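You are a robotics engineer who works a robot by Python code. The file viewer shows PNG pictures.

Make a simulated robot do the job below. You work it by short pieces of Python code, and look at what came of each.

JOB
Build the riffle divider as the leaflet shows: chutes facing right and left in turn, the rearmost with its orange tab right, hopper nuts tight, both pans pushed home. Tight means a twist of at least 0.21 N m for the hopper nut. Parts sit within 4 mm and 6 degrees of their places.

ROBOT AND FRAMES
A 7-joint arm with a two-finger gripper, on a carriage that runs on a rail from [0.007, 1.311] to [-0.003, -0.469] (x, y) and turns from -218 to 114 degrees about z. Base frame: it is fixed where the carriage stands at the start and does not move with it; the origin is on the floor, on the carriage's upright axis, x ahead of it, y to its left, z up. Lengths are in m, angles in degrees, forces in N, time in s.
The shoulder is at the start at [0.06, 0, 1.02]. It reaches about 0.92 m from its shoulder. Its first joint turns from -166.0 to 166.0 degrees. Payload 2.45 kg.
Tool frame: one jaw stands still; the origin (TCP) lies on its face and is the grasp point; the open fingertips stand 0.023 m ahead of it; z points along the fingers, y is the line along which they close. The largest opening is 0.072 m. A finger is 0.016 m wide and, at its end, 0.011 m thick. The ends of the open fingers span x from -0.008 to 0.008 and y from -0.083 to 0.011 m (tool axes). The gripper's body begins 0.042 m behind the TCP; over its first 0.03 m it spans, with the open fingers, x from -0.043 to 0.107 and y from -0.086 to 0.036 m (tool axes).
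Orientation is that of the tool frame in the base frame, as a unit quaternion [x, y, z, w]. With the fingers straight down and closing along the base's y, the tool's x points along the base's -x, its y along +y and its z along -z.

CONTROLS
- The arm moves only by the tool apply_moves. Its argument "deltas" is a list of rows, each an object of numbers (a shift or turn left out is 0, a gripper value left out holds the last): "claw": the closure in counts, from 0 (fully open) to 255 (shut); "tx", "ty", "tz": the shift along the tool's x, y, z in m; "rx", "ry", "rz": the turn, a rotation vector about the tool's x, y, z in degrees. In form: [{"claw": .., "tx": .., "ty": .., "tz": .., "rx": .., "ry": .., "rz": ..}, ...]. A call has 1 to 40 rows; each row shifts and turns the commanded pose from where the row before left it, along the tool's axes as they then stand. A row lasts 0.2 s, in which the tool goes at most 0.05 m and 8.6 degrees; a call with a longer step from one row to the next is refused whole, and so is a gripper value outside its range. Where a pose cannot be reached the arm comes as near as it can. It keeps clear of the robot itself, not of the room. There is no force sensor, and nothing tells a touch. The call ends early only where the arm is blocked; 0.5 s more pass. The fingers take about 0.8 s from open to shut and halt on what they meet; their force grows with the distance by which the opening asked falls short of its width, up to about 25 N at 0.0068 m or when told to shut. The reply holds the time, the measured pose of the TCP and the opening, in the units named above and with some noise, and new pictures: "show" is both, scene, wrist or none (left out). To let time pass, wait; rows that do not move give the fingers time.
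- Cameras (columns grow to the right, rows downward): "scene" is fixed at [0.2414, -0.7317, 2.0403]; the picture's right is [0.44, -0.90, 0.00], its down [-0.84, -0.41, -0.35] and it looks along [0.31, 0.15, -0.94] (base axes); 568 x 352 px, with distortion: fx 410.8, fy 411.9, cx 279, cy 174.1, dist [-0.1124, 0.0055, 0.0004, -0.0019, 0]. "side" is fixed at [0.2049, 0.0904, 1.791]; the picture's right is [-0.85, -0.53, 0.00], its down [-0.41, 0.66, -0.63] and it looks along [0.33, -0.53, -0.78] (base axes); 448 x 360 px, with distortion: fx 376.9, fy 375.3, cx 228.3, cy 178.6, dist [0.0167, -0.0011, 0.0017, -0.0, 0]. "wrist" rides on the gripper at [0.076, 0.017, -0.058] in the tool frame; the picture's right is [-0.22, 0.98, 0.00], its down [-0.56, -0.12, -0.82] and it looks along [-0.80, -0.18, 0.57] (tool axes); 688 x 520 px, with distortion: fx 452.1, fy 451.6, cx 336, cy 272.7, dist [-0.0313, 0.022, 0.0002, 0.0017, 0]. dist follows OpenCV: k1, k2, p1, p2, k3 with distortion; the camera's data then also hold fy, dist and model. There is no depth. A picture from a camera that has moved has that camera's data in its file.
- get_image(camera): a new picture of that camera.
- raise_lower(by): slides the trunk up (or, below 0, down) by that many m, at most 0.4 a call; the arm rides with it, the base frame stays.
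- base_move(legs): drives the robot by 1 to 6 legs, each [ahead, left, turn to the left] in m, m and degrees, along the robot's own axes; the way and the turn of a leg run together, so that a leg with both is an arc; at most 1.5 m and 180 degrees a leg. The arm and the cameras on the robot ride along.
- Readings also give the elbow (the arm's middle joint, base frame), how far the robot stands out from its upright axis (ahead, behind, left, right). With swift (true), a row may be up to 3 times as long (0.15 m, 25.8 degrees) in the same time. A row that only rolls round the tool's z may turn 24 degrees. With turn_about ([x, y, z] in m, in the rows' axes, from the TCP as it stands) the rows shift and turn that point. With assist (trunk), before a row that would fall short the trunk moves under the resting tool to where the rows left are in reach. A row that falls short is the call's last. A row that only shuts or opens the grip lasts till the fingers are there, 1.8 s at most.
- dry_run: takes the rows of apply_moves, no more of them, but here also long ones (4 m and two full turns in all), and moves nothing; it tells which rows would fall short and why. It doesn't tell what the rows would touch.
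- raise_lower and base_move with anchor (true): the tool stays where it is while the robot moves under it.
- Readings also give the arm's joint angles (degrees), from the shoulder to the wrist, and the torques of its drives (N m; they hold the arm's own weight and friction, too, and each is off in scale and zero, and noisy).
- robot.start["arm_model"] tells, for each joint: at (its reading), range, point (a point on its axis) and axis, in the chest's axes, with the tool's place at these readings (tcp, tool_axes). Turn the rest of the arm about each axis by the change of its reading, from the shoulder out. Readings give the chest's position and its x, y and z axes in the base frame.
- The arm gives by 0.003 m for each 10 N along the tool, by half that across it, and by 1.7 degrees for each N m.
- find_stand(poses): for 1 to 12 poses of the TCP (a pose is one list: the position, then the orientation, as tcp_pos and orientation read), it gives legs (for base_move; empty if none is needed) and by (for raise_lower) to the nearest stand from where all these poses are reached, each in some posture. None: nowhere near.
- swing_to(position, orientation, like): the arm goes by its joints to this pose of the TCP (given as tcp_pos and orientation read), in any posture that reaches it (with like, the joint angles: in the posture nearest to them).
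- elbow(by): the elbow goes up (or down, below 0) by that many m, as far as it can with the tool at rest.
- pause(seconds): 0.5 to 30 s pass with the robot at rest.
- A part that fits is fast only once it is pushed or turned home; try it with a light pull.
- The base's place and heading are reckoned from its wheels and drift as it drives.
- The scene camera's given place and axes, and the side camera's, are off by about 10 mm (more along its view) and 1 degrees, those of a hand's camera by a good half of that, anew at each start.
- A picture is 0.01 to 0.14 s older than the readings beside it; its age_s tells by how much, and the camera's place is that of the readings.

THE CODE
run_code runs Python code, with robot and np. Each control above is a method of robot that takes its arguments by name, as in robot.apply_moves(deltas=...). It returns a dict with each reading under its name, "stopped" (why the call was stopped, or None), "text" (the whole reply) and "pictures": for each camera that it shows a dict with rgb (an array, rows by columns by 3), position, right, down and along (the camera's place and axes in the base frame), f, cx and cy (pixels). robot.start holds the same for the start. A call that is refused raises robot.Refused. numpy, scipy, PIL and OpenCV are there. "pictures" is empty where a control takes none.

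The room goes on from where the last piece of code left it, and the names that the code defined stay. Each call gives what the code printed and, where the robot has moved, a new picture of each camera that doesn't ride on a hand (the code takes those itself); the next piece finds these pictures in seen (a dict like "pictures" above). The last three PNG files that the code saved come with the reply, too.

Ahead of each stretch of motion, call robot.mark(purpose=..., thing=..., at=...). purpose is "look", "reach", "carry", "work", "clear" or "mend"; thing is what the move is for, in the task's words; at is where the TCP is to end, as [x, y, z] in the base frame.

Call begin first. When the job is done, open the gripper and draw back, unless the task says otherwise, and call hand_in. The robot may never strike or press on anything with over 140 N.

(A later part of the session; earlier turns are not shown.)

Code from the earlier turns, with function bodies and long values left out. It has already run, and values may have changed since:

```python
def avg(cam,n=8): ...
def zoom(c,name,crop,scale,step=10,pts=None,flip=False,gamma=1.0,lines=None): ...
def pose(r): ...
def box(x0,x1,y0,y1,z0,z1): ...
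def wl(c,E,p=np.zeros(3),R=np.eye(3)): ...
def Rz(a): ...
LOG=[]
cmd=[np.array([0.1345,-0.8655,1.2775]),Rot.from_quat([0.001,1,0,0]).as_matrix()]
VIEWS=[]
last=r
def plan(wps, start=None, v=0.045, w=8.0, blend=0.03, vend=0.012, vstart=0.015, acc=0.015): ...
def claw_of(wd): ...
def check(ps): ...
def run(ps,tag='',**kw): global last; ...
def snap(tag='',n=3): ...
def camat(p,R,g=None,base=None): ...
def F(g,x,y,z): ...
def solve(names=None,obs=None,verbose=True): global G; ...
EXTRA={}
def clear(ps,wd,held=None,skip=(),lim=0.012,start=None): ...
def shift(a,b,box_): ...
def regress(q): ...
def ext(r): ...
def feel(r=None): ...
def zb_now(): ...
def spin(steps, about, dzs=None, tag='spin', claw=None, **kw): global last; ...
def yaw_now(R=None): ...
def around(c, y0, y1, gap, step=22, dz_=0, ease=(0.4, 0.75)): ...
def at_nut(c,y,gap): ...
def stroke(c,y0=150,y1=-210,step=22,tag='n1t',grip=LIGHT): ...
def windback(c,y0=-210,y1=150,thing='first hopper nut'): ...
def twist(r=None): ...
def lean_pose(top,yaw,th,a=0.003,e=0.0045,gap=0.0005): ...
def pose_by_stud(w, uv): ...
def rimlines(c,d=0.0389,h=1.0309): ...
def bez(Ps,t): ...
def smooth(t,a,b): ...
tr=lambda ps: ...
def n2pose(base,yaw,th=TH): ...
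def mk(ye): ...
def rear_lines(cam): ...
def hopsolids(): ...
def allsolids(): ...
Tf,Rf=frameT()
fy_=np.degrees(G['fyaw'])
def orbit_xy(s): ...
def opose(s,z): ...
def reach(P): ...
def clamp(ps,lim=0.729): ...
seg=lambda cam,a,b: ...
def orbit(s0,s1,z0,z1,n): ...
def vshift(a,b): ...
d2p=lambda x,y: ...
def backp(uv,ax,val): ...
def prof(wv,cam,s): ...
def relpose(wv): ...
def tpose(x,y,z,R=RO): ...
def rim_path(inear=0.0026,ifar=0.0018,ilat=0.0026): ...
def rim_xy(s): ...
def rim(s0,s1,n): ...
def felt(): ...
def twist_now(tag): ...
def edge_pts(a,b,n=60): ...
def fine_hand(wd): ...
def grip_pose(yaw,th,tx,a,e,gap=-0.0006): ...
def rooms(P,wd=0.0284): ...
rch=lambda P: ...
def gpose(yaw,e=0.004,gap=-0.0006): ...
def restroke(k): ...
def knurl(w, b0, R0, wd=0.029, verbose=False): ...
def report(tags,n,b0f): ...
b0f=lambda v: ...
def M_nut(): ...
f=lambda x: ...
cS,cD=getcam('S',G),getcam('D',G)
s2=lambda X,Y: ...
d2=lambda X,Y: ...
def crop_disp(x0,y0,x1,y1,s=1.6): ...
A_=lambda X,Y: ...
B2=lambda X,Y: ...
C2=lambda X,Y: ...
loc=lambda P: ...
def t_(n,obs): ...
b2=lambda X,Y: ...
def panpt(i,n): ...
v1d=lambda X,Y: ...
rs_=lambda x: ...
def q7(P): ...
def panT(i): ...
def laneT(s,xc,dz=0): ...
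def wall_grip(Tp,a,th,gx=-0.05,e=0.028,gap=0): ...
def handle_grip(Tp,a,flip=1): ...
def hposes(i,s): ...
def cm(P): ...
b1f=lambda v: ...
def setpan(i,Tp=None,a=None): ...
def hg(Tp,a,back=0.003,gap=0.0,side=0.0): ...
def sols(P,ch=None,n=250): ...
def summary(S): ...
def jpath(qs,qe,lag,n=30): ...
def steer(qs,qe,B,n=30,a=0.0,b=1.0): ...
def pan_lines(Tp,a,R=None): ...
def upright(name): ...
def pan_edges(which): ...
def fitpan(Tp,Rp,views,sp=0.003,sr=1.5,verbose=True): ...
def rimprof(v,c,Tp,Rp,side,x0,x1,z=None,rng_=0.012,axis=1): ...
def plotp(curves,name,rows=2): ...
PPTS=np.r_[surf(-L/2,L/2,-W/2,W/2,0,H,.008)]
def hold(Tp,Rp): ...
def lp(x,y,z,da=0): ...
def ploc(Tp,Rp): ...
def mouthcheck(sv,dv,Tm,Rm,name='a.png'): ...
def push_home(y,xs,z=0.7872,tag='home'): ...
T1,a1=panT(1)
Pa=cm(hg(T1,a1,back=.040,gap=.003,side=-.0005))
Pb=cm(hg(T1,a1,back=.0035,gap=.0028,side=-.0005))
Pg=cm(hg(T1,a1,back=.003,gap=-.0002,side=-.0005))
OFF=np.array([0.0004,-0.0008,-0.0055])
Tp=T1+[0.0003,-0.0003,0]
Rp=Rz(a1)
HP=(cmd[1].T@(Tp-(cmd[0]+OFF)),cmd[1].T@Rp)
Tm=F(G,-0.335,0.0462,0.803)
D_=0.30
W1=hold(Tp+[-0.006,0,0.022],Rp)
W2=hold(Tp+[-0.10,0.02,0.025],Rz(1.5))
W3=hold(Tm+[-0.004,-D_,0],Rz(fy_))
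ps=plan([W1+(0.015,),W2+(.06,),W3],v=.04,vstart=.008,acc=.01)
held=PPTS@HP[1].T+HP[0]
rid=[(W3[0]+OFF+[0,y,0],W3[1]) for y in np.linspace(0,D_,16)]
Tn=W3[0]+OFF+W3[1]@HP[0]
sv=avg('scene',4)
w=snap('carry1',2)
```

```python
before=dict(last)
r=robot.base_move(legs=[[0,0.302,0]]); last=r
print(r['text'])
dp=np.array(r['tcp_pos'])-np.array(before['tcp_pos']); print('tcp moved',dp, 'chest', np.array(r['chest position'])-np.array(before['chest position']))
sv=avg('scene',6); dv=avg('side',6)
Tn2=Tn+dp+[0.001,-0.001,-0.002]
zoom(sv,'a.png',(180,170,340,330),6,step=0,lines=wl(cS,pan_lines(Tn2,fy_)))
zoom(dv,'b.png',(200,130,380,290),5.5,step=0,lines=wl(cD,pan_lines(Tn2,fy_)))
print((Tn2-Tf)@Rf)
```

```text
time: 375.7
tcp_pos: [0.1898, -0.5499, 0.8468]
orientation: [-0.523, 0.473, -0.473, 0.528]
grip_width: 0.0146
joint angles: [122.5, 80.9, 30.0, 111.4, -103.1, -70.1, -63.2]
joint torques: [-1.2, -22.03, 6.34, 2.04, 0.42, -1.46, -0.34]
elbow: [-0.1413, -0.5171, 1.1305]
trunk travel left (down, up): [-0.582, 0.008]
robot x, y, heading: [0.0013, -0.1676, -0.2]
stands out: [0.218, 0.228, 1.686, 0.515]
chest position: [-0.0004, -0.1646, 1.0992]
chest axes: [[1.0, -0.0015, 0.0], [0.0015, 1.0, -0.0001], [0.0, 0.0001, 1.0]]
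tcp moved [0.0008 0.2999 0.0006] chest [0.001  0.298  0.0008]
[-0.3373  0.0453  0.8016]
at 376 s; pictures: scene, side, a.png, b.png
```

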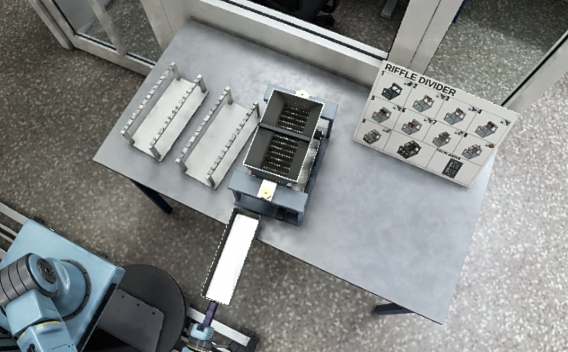

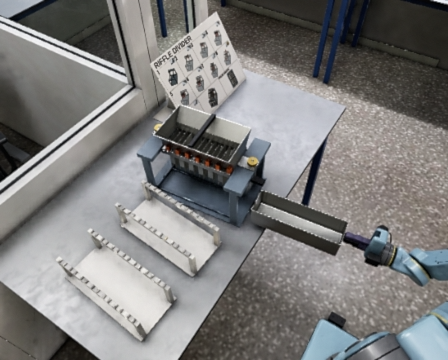

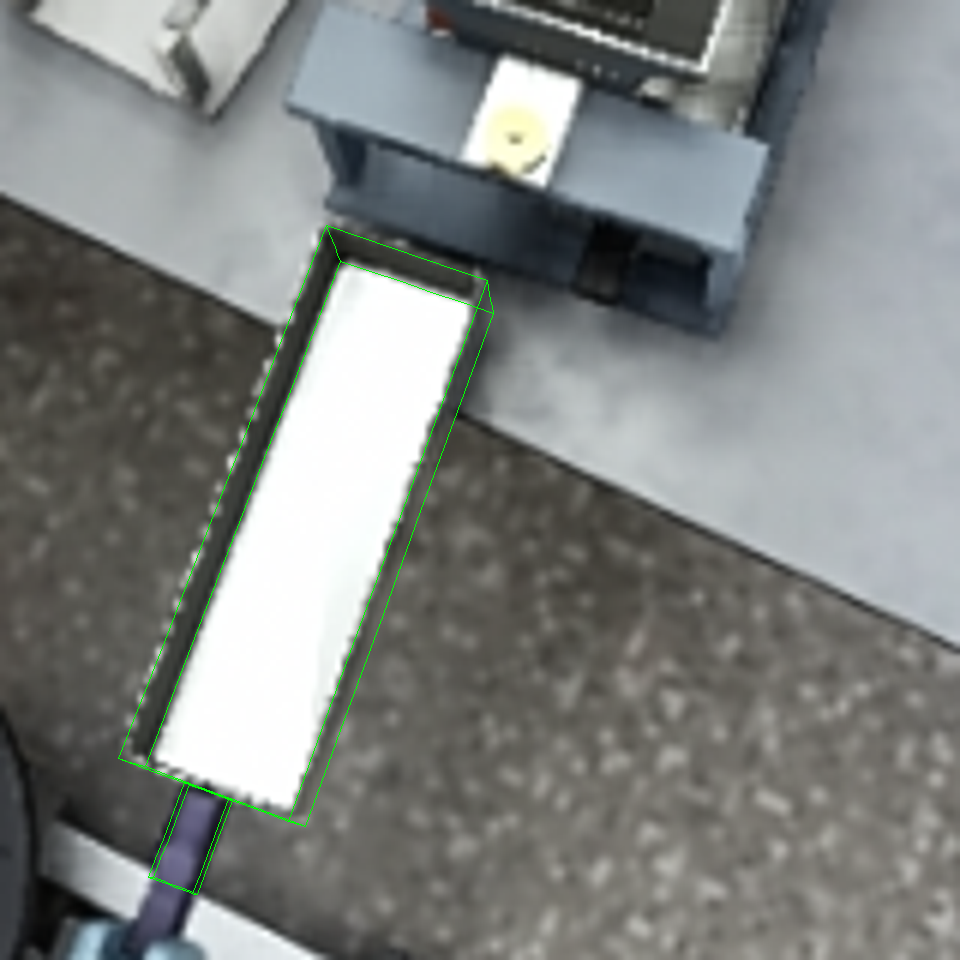

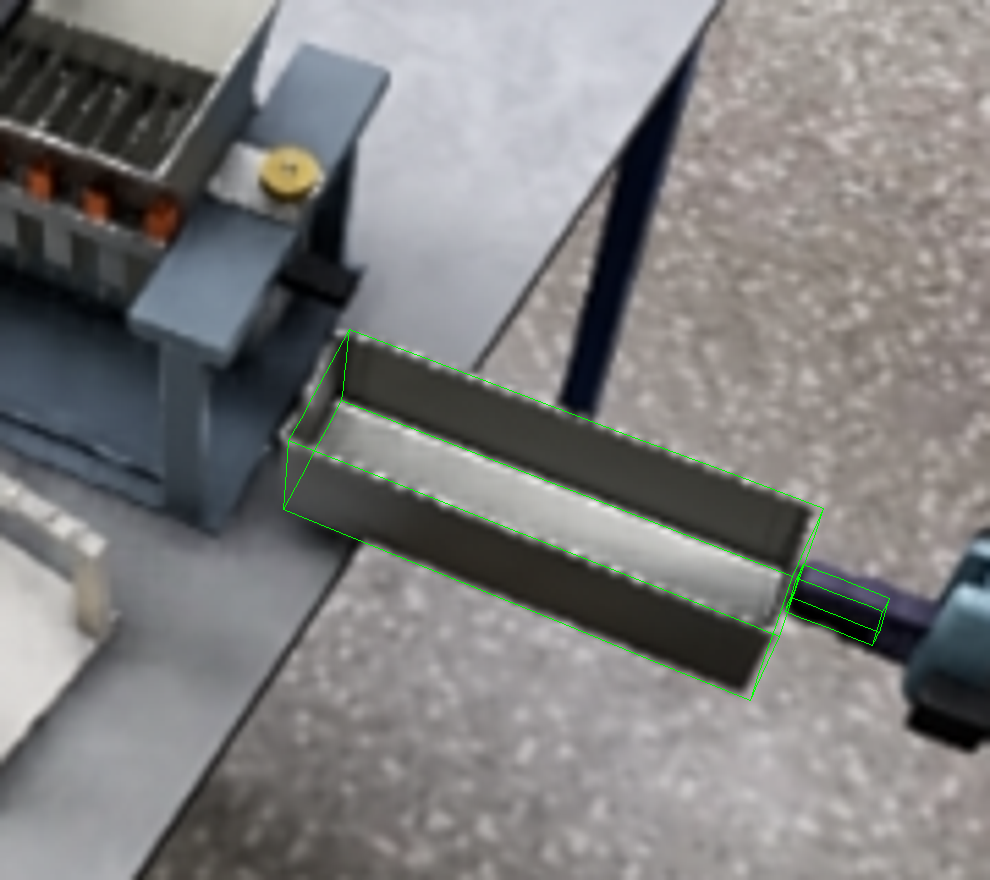

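```python
cmd[0]=cmd[0]+np.array([0.0008,0.2995,0.0004])
CH=np.array([-0.0004,-0.1646,1.107]); SH=CH+[.06,0,0]
Tq=F(G,-0.337,0.0462,0.8016)
sv=avg('scene',10); dv=avg('side',10)
mouthcheck(sv,dv,Tq,Rf,'a.png')
print(np.array(last['tcp_pos'])-cmd[0])
for L_ in LOG[-16:]:
    print(L_['tag'],np.round(L_['cmd'][0],4),np.round((np.array(L_['r']['tcp_pos'])-L_['cmd'][0])*1000,1))
```

```text
[ 0.0015 -0.0014 -0.0075]
topan2 [ 0.4572 -1.0746  0.8256] [ 0.7 -0.7 -6. ]
gripP2 [ 0.5083 -1.076   0.8312] [ 1.2 -0.3 -5.7]
liftP2 [ 0.4963 -1.076   0.8812] [ 0.4  0.5 -6.5]
carryP2 [ 0.2558 -0.6337  0.8453] [ 1.  -1.4 -6.5]
enterP2 [ 0.2866 -0.6304  0.8423] [ 0.7  0.  -5.8]
slideP2 [ 0.5274 -0.6061  0.8401] [ 1.6  0.5 -4.8]
home [ 0.5333 -0.6054  0.8385] [ 1.3 -1.  -6.1]
home [ 0.5373 -0.605   0.8385] [ 2.2  1.  -5.1]
home [ 0.5403 -0.6047  0.8385] [-2.6 -0.1 -4.1]
home [ 0.5433 -0.6044  0.8385] [-5.5 -0.6 -3.8]
pulltest [ 0.5356 -0.6052  0.8385] [ 0.4  1.2 -5.2]
home2 [ 0.5418 -0.6046  0.8381] [-3.2 -0.2 -5.5]
relP2 [ 0.5398 -0.6048  0.8356] [-0.7 -0.1 -3.6]
topan1 [ 0.4203 -0.9473  0.8281] [ 0.3 -1.2 -5.7]
grip pan1 [ 0.4723 -0.948   0.8313] [ 0.2 -1.  -5.4]
pan1 back [ 0.1875 -0.848   0.8539] [ 1.5 -1.8 -7.7]
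at 376 s; pictures: a.png
```

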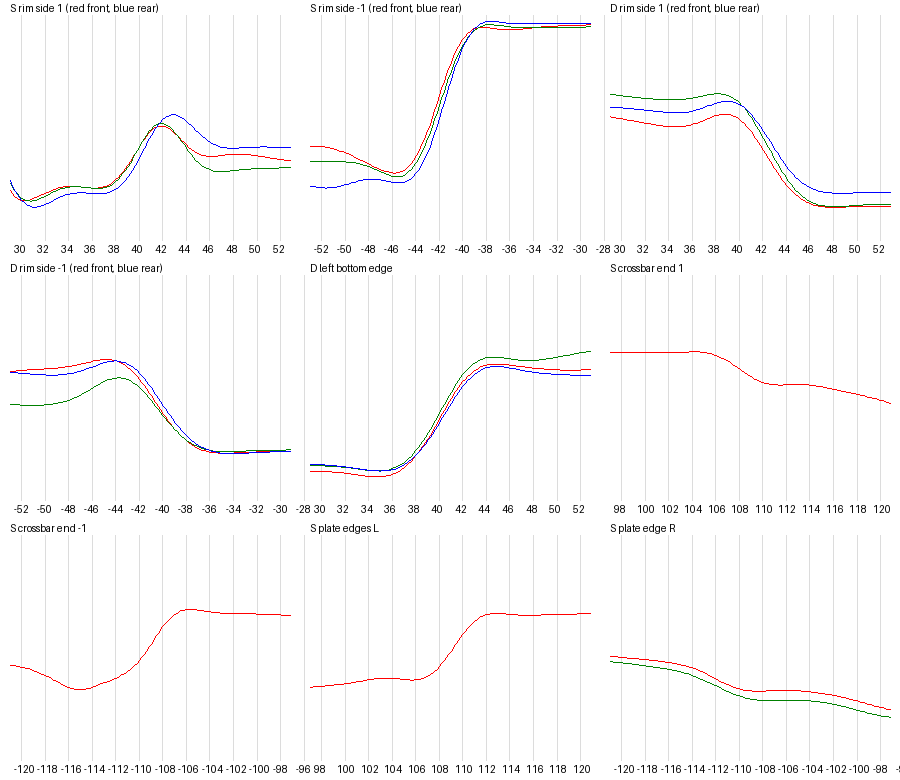

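```python
Tq=F(G,-0.3365,0.0466,0.8012); Rq=Rz(fy_+0.2)
meas=cmd[0]+np.array([0.0015,-0.0015,-0.0075])
HP=(cmd[1].T@(Tq-meas),cmd[1].T@Rq); print(HP)
OFF=np.array([0.001,-0.0008,-0.0062])
held=PPTS@HP[1].T+HP[0]
y=0.0462
ps=plan([lp(-0.305,y,0.796)+(.015,),lp(-0.281,y,0.7935)],v=.025,vstart=.008,acc=.008,vend=.008)
print(len(ps),check(ps)); print(clear(tr(ps),.0146,held=held,start=(cmd[0]+OFF,cmd[1]),lim=.02))
run(ps,'mouth1'); print(feel())
Tm=F(G,-0.281,y,0.7935)
sv=avg('scene',10); dv=avg('side',10)
mouthcheck(sv,dv,Tm,Rf,'a.png')
zoom(dv,'b.png',(200,150,330,250),7.5,step=0,lines=wl(cD,pan_lines(Tm,fy_)))
w=snap('mouth1',3); zoom(w,'c.png',(0,0,688,520),1.4,step=0); upright('c.png')
```

```text
(array([-0.0021,  0.0456,  0.1618]), array([[-0.0035, -1.    ,  0.    ],
       [ 0.    ,  0.    , -1.    ],
       [ 1.    , -0.0035,  0.    ]]))
5 every row is in reach
reach 0.481; held-post-11 3.8@3, held-plate 5.5@4, held-pan3 9.0@4, held-gC 12.3@4, held-gL 12.3@4, held-table 13.5@4
mouth1 5 rows t 377.1 tcp [ 0.2465 -0.544   0.8386] err(mm) [ 2.5 -0.5 -6.7] rot(deg) [ 0.3  -0.27  0.44] grip 0.0146 q [117.3, 83.6, 32.4, 111.8, -98.5, -64.9, -69.4] tq [-1.12, -21.51, 6.76, 2.27, 0.24, -1.65, -0.24] chest z 1.099 stopped None
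force on hand [-1.8  0.2 -4.4] N, j7 -0.23 Nm
at 377 s; pictures: scene, side, a.png, b.png, c.png
```

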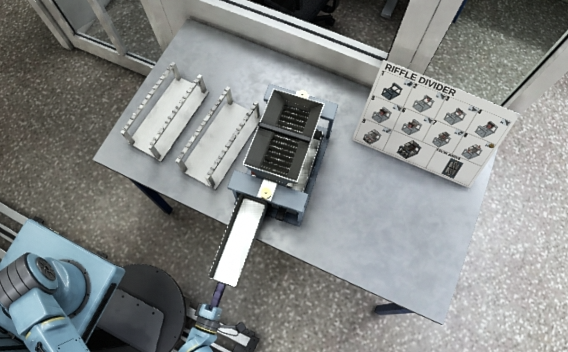

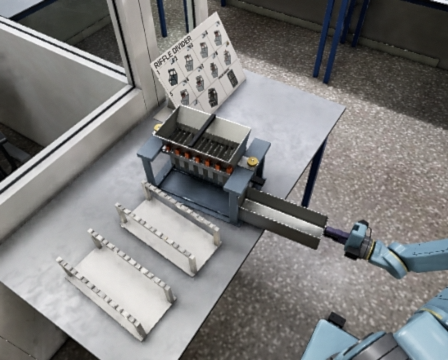

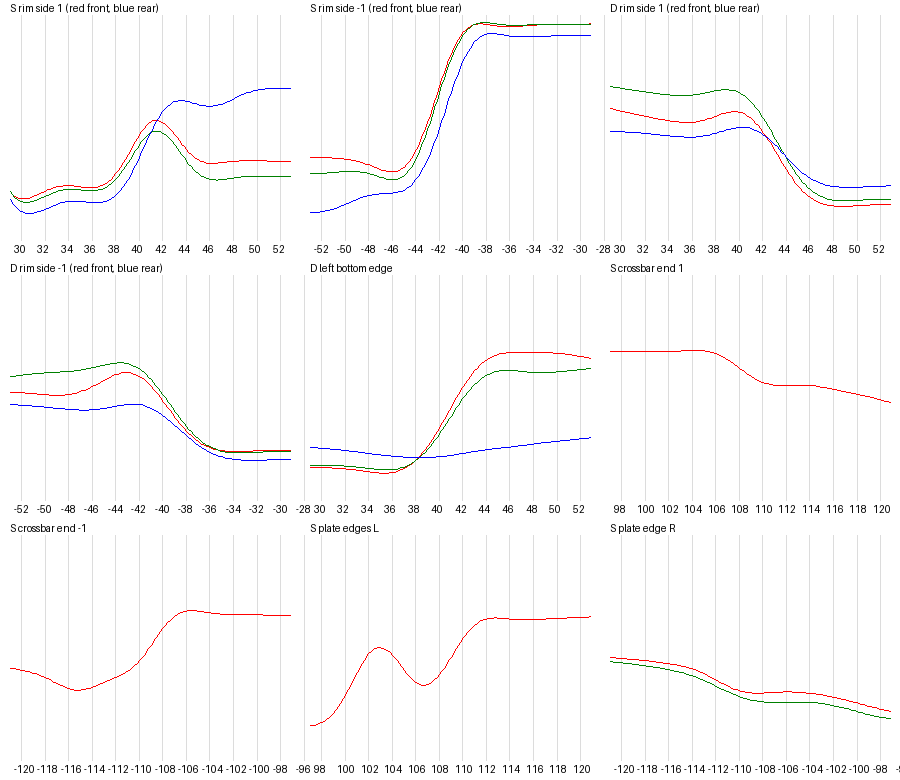

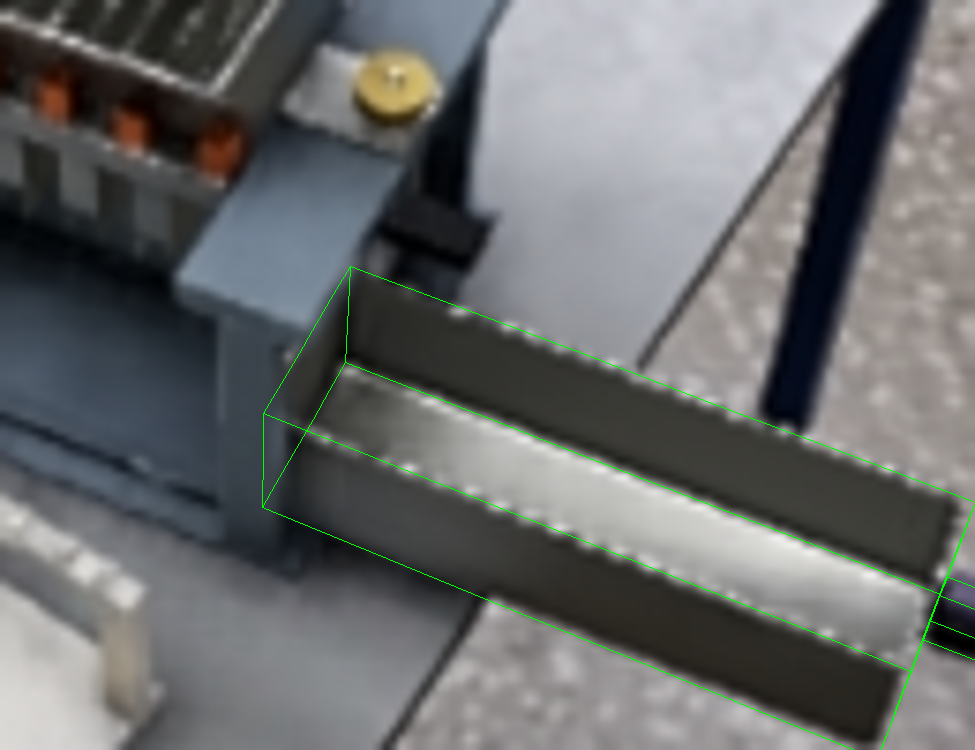

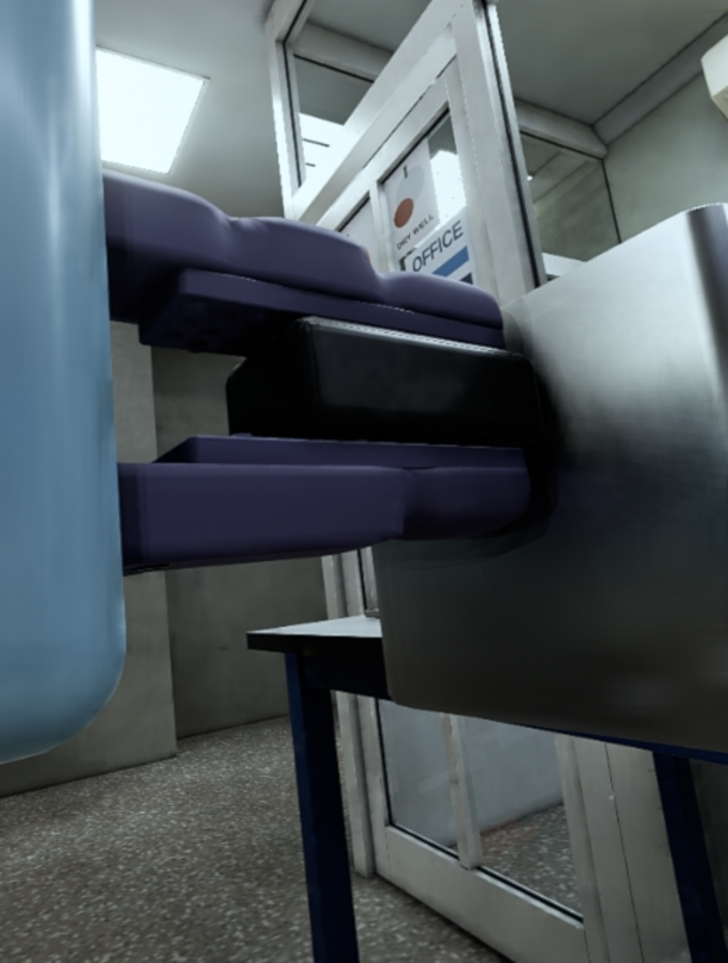

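```python
F0=ext(last)[0]
da=-0.25
ps=plan([lp(-0.25,y-0.0003,0.7915,da)],v=.015,vstart=.008,acc=.008,vend=.008)
print(len(ps),check(ps))
run(ps,'enter1'); print(feel(), np.round((ext(last)[0]-F0)@Rf,1))
Tm=F(G,-0.25,y,0.7915)
sv=avg('scene',10); dv=avg('side',10)
mouthcheck(sv,dv,Tm,Rf,'a.png')
zoom(dv,'b.png',(190,145,320,245),7.5,step=0,lines=wl(cD,pan_lines(Tm,fy_)))
w2=snap('enter1',3); print(shift(w,w2,(330,20,460,140)))
```

```text
3 every row is in reach
enter1 3 rows t 378.9 tcp [ 0.278  -0.5408  0.8349] err(mm) [ 3.2 -0.9 -8.4] rot(deg) [ 0.29 -0.16  0.57] grip 0.0146 q [114.3, 85.0, 34.2, 112.0, -95.4, -62.0, -73.0] tq [-0.58, -21.83, 7.17, 2.47, 0.13, -1.71, -0.31] chest z 1.099 stopped None
force on hand [-0.4  0.1 -5.3] N, j7 -0.30 Nm [ 1.3 -0.2 -0.9]
[0.3415 0.2028]
at 379 s; pictures: scene, side, a.png, b.png
```

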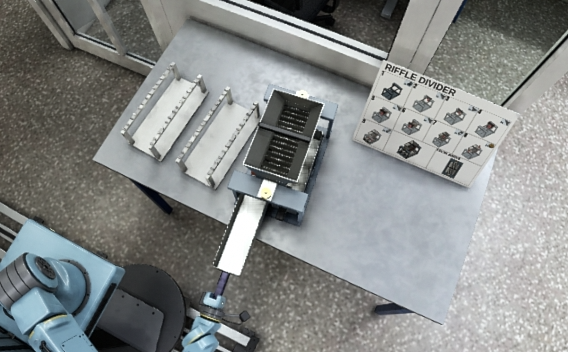

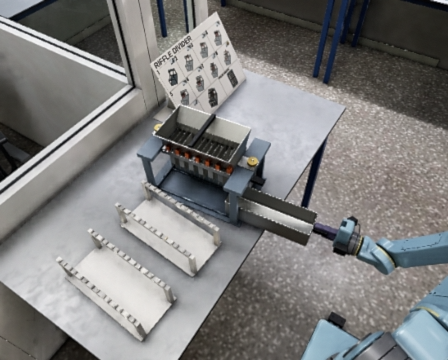

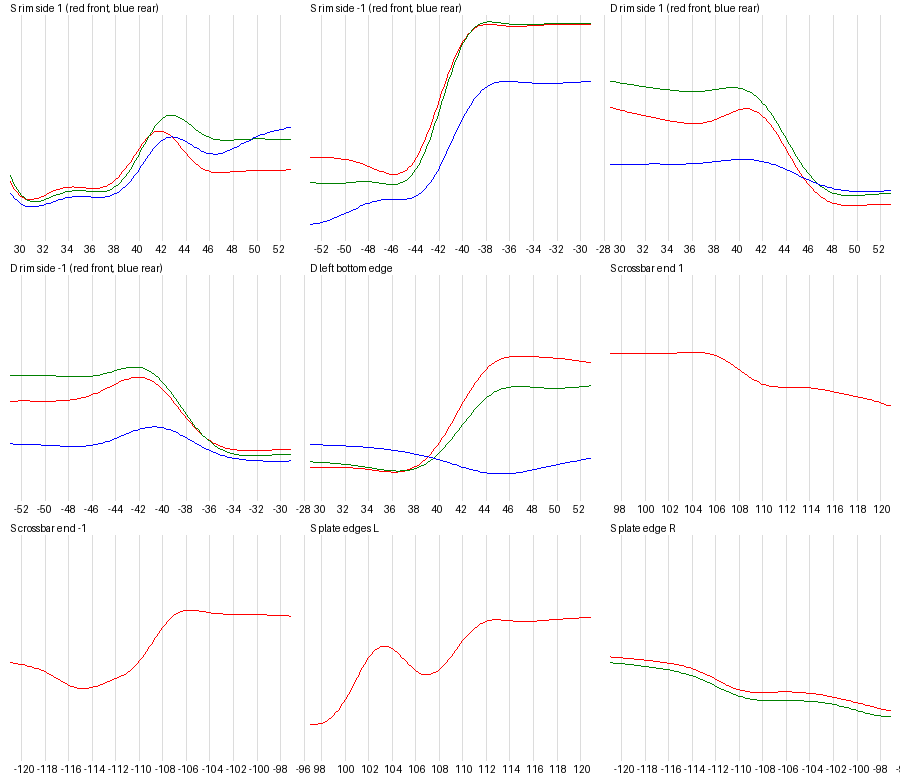

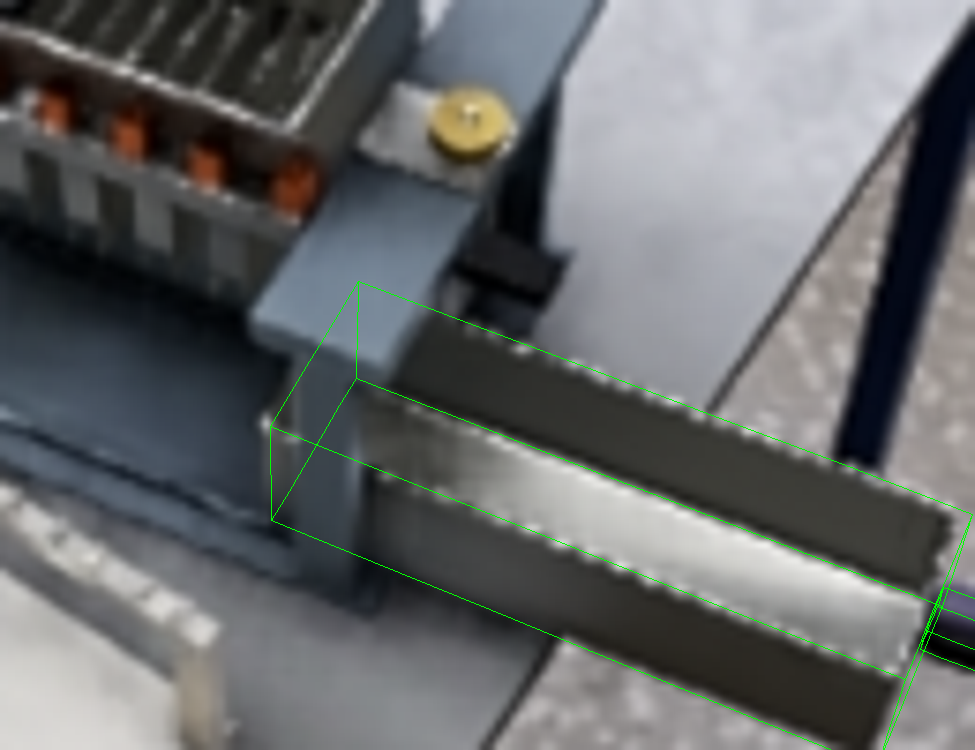

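```python
y1=y-0.0006; da=-0.3
ps=plan([lp(-0.008,y1,0.7900,da)],v=.025,vstart=.008,acc=.008,vend=.006)
print(len(ps),check(ps)); print(clear(tr(ps),.0146,held=held,start=(cmd[0]+OFF,cmd[1]),lim=.012))
run(ps,'slide1'); print(feel(), np.round((ext(last)[0]-F0)@Rf,1))
Tm=F(G,-0.008,y,0.788)
sv=avg('scene',10); dv=avg('side',10)
zoom(sv,'a.png',(215,170,325,250),9,step=0,lines=wl(cS,pan_lines(Tm,fy_)))
zoom(dv,'b.png',(130,130,290,240),6,step=0,lines=wl(cD,pan_lines(Tm,fy_)))
w3=snap('slide1',3); print(shift(w,w3,(330,20,460,140))); zoom(w3,'c.png',(0,0,688,520),1.4,step=0); upright('c.png')
```

```text
12 every row is in reach
reach 0.535; held-gC 1.3@11, held-plate 2.0@11, held-gL 2.5@11, held-post-11 3.7@10, held-pan3 6.1@11, held-table 10.0@11, held-stop 10.3@11, held-chutes 11.0@0
slide1 12 rows t 381.7 tcp [ 0.5176 -0.5179  0.8365] err(mm) [ 2.  -2.2 -5.3] rot(deg) [ 0.4  -0.04  0.17] grip 0.0146 q [90.0, 94.2, 49.8, 99.8, -75.1, -46.1, -90.3] tq [-1.41, -22.36, 9.72, 1.94, -0.16, -1.78, -0.32] chest z 1.101 stopped None
force on hand [-0.4 -0.5 -4.9] N, j7 -0.31 Nm [ 1.3 -0.8 -0.5]
[-10.1799  -3.0737]
at 382 s; pictures: scene, side, a.png, b.png, c.png
```

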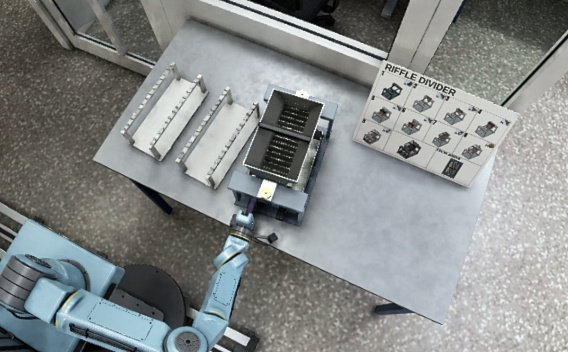

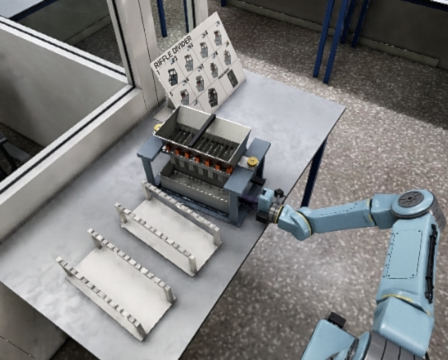

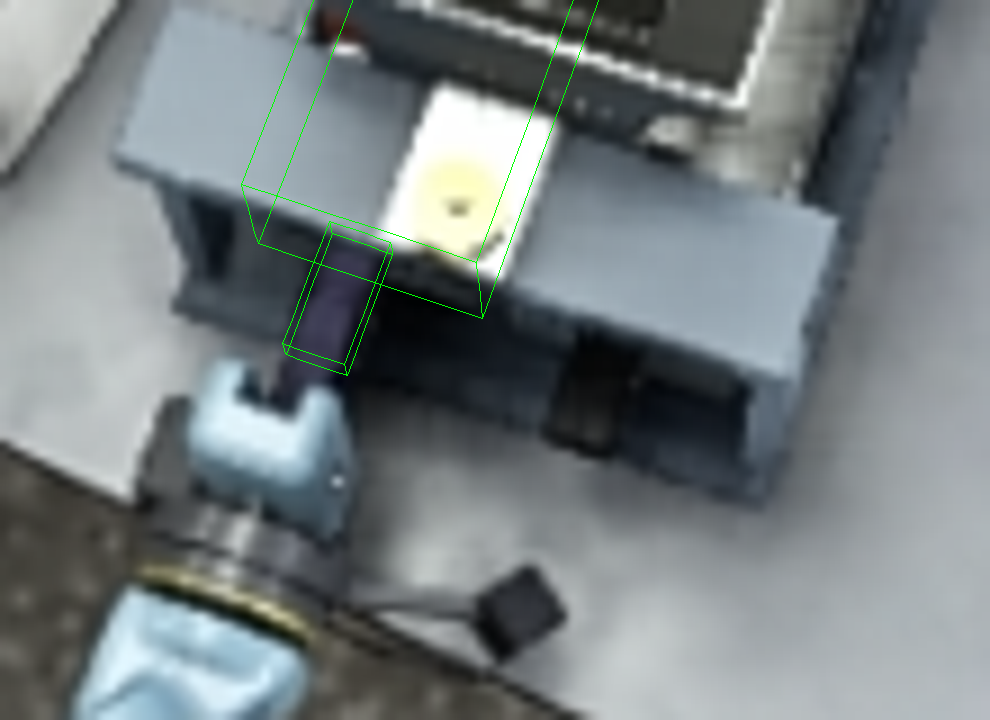

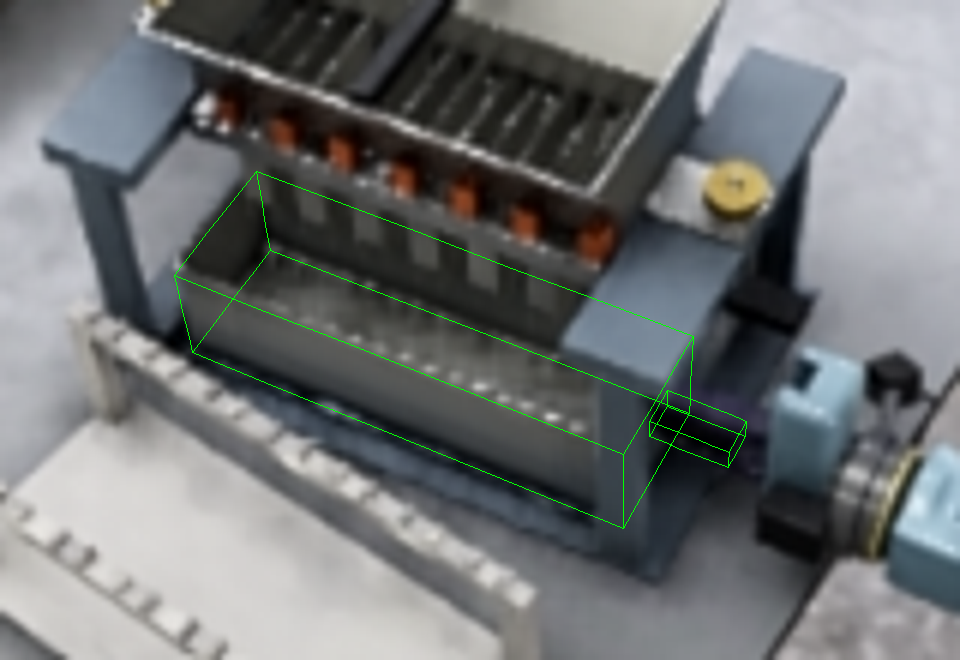

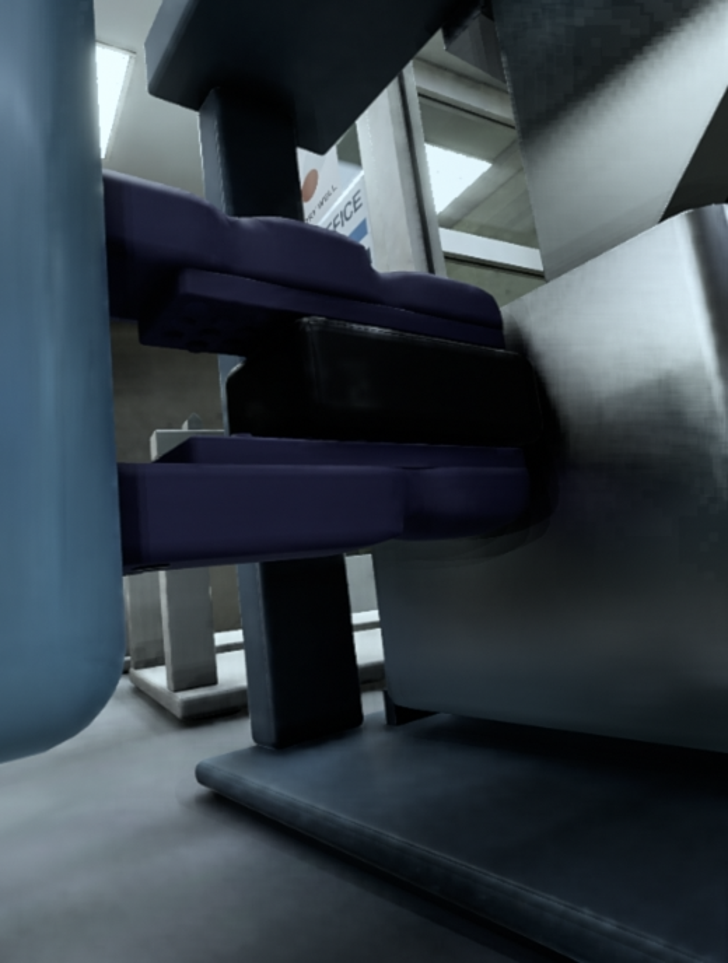

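```python
Fb=ext(last)[0]
robot.mark(purpose='work',thing='second pan',at=list(map(float,lp(0.003,y,0.788)[0]+OFF)))
def push2(y,xs,z,da,tag='home1'):
    for x in xs:
        run([lp(x,y,z,da)],tag); f=(ext(last)[0]-Fb)@Rf; print('   x %.4f force'%x,np.round(f,1),'tcp local',np.round((np.array(last['tcp_pos'])-Tf)@Rf,4))
        if f[0]<-7: break
    return x
xh=push2(y,(-0.001,0.003,0.006,0.009),0.7872,-0.2)
w4=snap('home1',3); zoom(w4,'c.png',(0,0,688,520),1.4,step=0); upright('c.png')
sv=avg('scene',10); dv=avg('side',10); DV_home=dv; SV_home=sv
Tm=F(G,0.003,y,0.788)
zoom(dv,'b.png',(130,130,290,240),6,step=0,lines=wl(cD,pan_lines(Tm,fy_)))
```

```text
home1 1 rows t 382.3 tcp [ 0.5249 -0.5154  0.8332] err(mm) [ 2.4 -0.7 -5.8] rot(deg) [ 0.46 -0.09  0.12] grip 0.0146 q [89.0, 94.9, 49.9, 98.6, -74.8, -46.1, -90.3] tq [-1.69, -22.06, 9.71, 1.94, -0.08, -1.74, -0.32] chest z 1.101 stopped None
   x -0.0010 force [-0.9  0.1  0.6] tcp local [-0.1614  0.0452  0.8332]
home1 1 rows t 382.8 tcp [ 0.5255 -0.5158  0.8332] err(mm) [-1.  -1.5 -5.8] rot(deg) [ 0.52 -0.03  0.41] grip 0.0146 q [88.7, 94.8, 49.9, 98.4, -74.8, -46.1, -90.1] tq [-4.52, -22.95, 11.06, 1.83, 0.05, -1.55, -0.35] chest z 1.101 stopped None
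   x 0.0030 force [-8.3  0.9  0.9] tcp local [-0.1609  0.0448  0.8332]
at 383 s; pictures: scene, side, c.png, b.png
```

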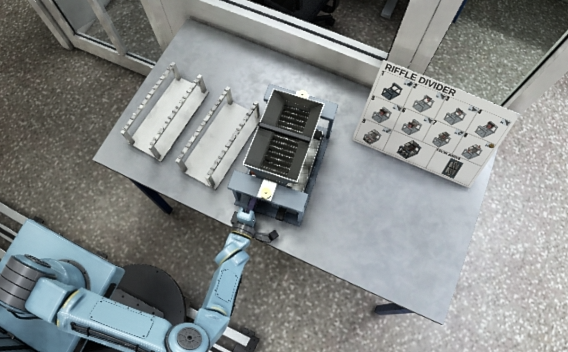

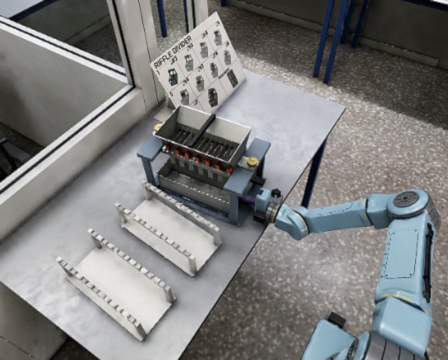

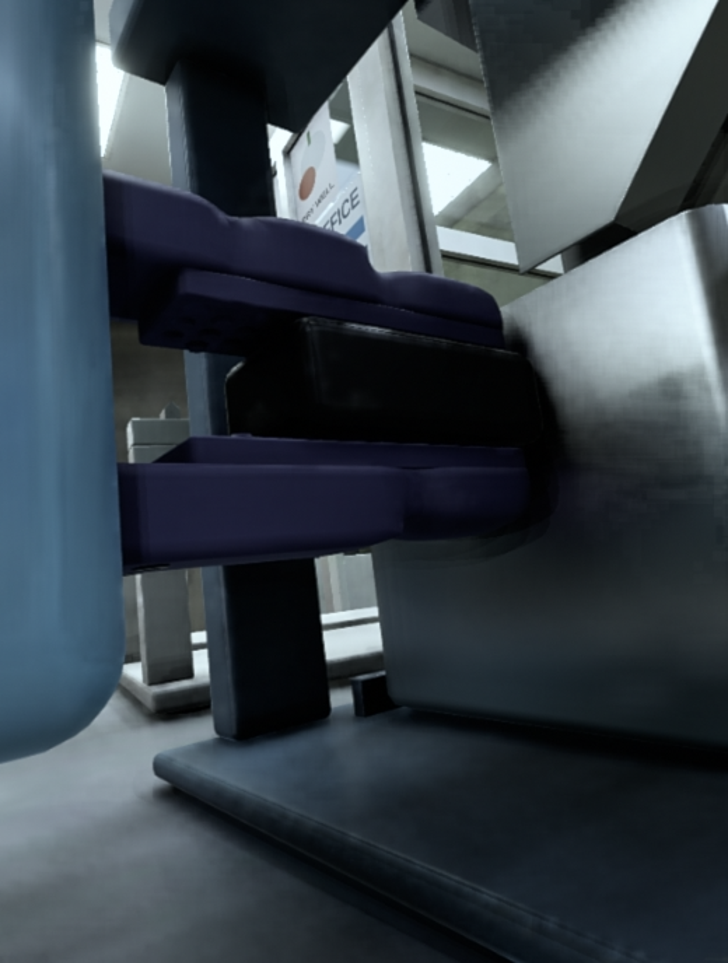

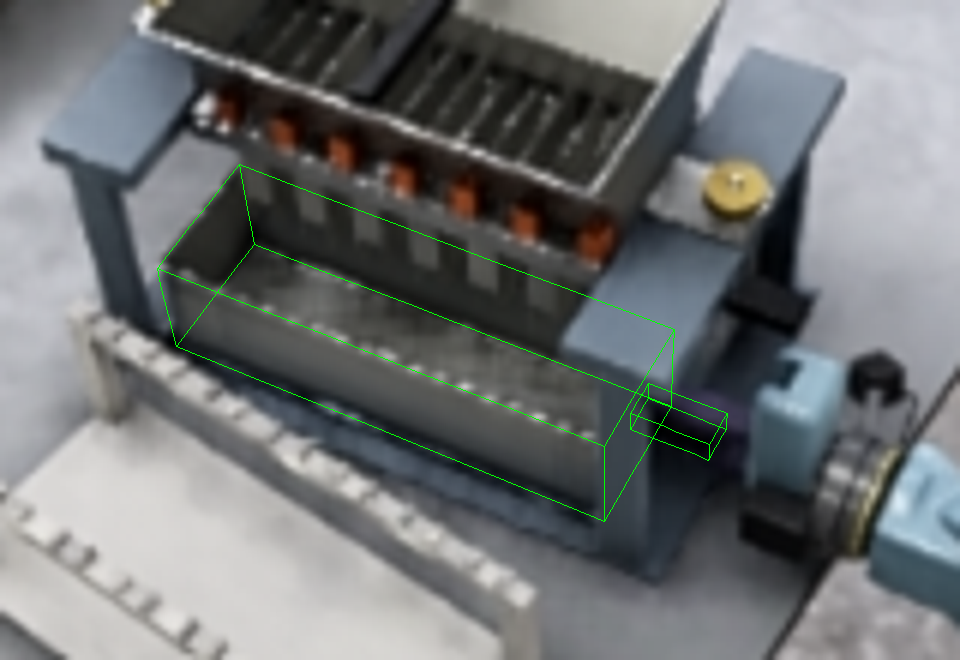

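```python
print([(i,v['tag']) for i,v in list(enumerate(VIEWS))[-16:]])
Tm=F(G,0.001,y,0.788)
zoom(dv,'a.png',(140,150,185,195),20,step=0,gamma=0.6)
p_,R_=pose(last)
cw=camat(p_,R_)
E=np.r_[box(-.1355,.137,.0908,.094,.788,.796),box(-.176,.176,-.109,.109,.7804,.788),box(-.162,-.138,.0988,.109,.788,.947)]
zoom(w4,'b.png',(430,160,620,450),4.5,step=0,gamma=0.55,lines=wl(cw,E,Tf,Rf)+wl(cw,pan_lines(Tm,fy_))); upright('b.png')
zoom(w4,'c.png',(430,160,620,450),4.5,step=0,gamma=0.55); upright('c.png')
print(Tf)
```

```text
[(129, 'grip_p2'), (130, 'lift_p2'), (131, 'mouth_p2'), (132, 'slide_p2'), (133, 'home_p2'), (134, 'pull_p2'), (135, 'home2_p2'), (136, 'rel_p2'), (137, 'pre_p1'), (138, 'pre2'), (139, 'grip1'), (140, 'carry1'), (141, 'mouth1'), (142, 'enter1'), (143, 'slide1'), (144, 'home1')]
[ 0.69   -0.5441  0.    ]
at 383 s; pictures: a.png, b.png, c.png
```

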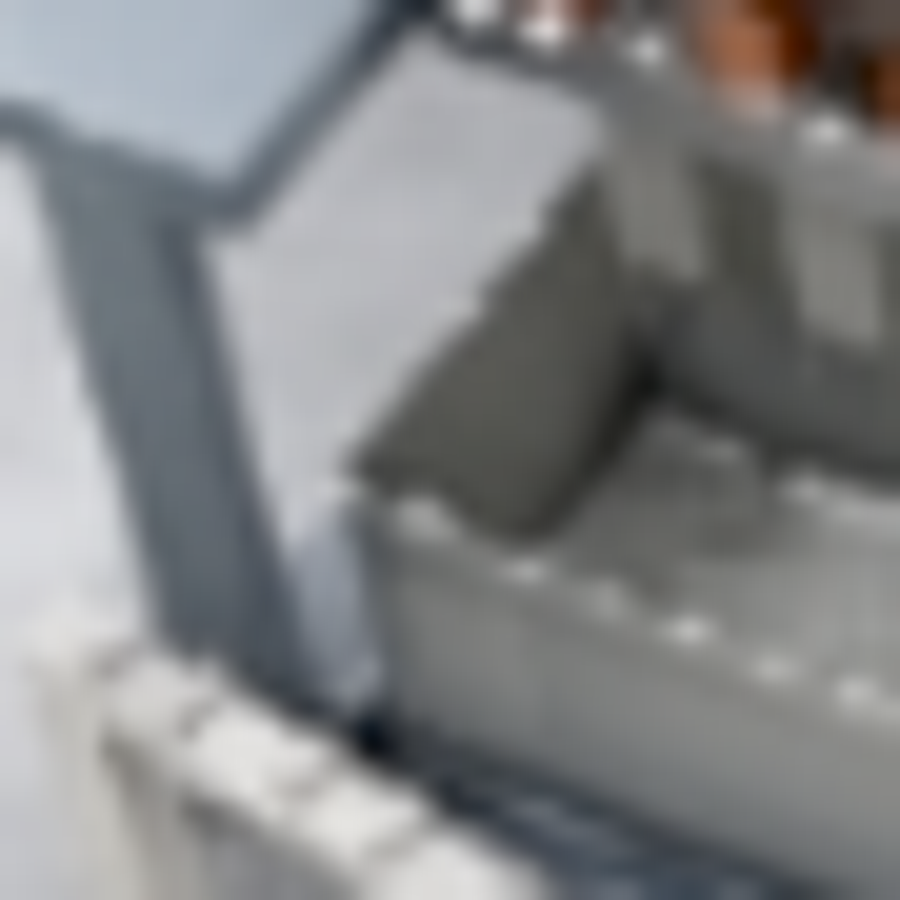

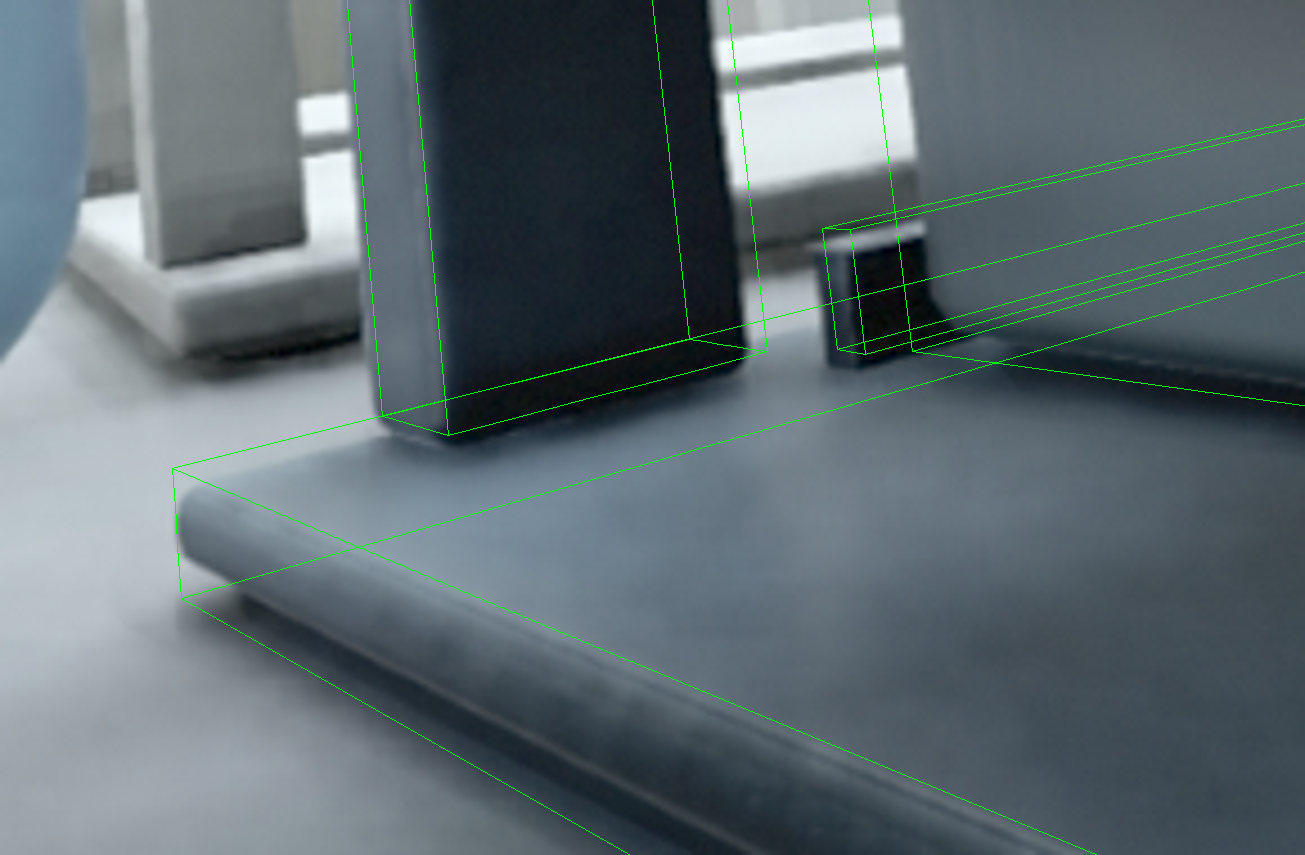

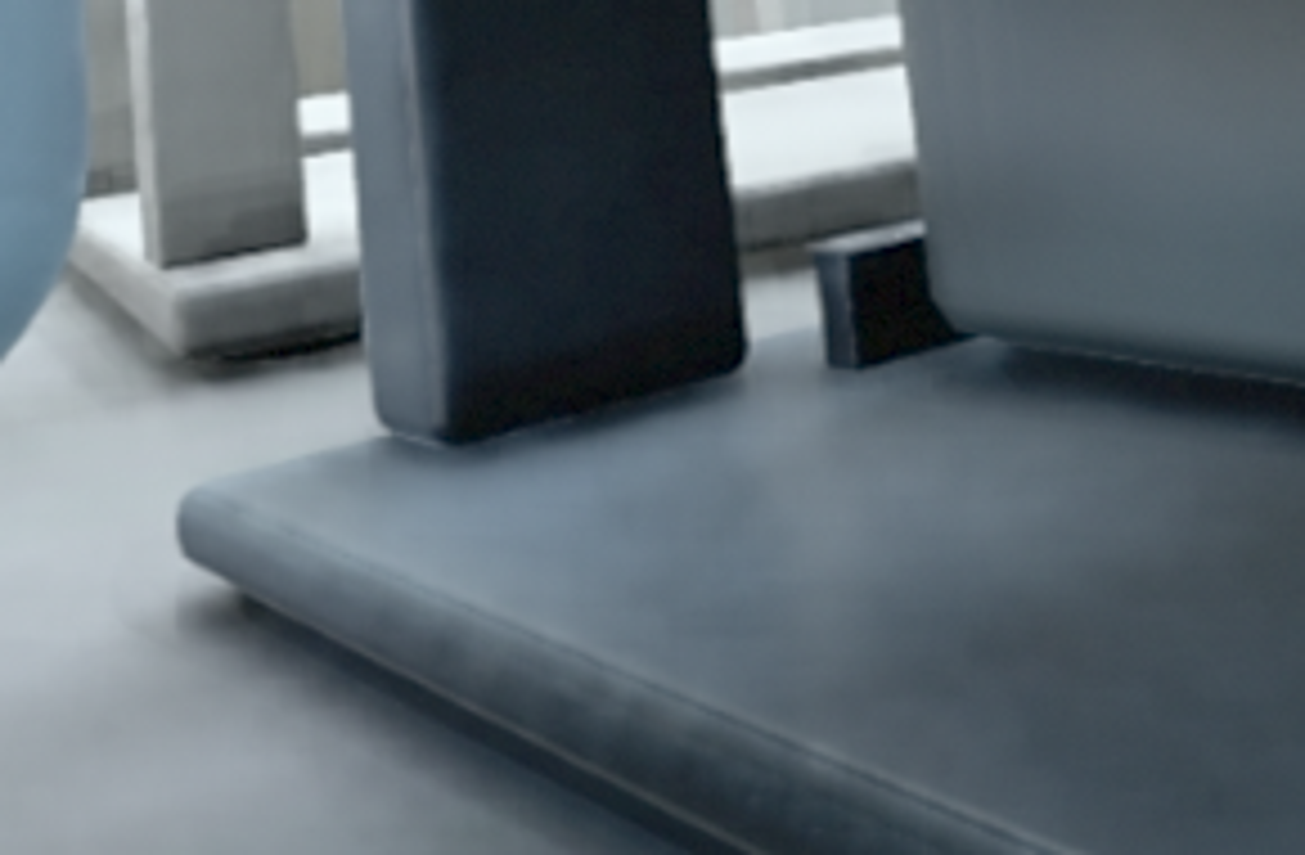

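```python
A=lp(0.0022,y,0.7855,-0.2); B=lp(0.0012,y,0.7802,-0.2)
print(claw_of(0.028))
ps=[A,A+(claw_of(0.028),),B]
print(clear(tr([B]),.028,start=(B[0]+OFF,B[1]),lim=.014))
robot.mark(purpose='clear',thing='second pan',at=list(map(float,lp(-0.06,y,0.7802)[0]+OFF)))
run(ps,'rel1'); print(np.round((ext(last)[0]-Fb)@Rf,1),'tcp local',np.round((np.array(last['tcp_pos'])-Tf)@Rf,4))
w5=snap('rel1',4); zoom(w5,'c.png',(0,0,688,520),1.4,step=0,gamma=.6); upright('c.png')
zoom(w5,'b.png',(430,160,620,450),4.5,step=0,gamma=0.55); upright('b.png')
```

```text
155.83333333333331
reach 0.544; wrist-table 9.0@0, cam-table 9.8@0
rel1 3 rows t 383.9 tcp [ 0.5269 -0.5142  0.8272] err(mm) [ 2.2  0.3 -4.8] rot(deg) [-0.05 -0.17  0.41] grip 0.0283 q [88.3, 95.6, 49.6, 97.5, -75.3, -46.7, -90.1] tq [-0.96, -21.74, 8.27, 1.45, -0.04, -1.08, -0.26] chest z 1.101 stopped None
[0.4 0.6 3.1] tcp local [-0.1593  0.0462  0.8272]
at 384 s; pictures: scene, side, c.png, b.png
```

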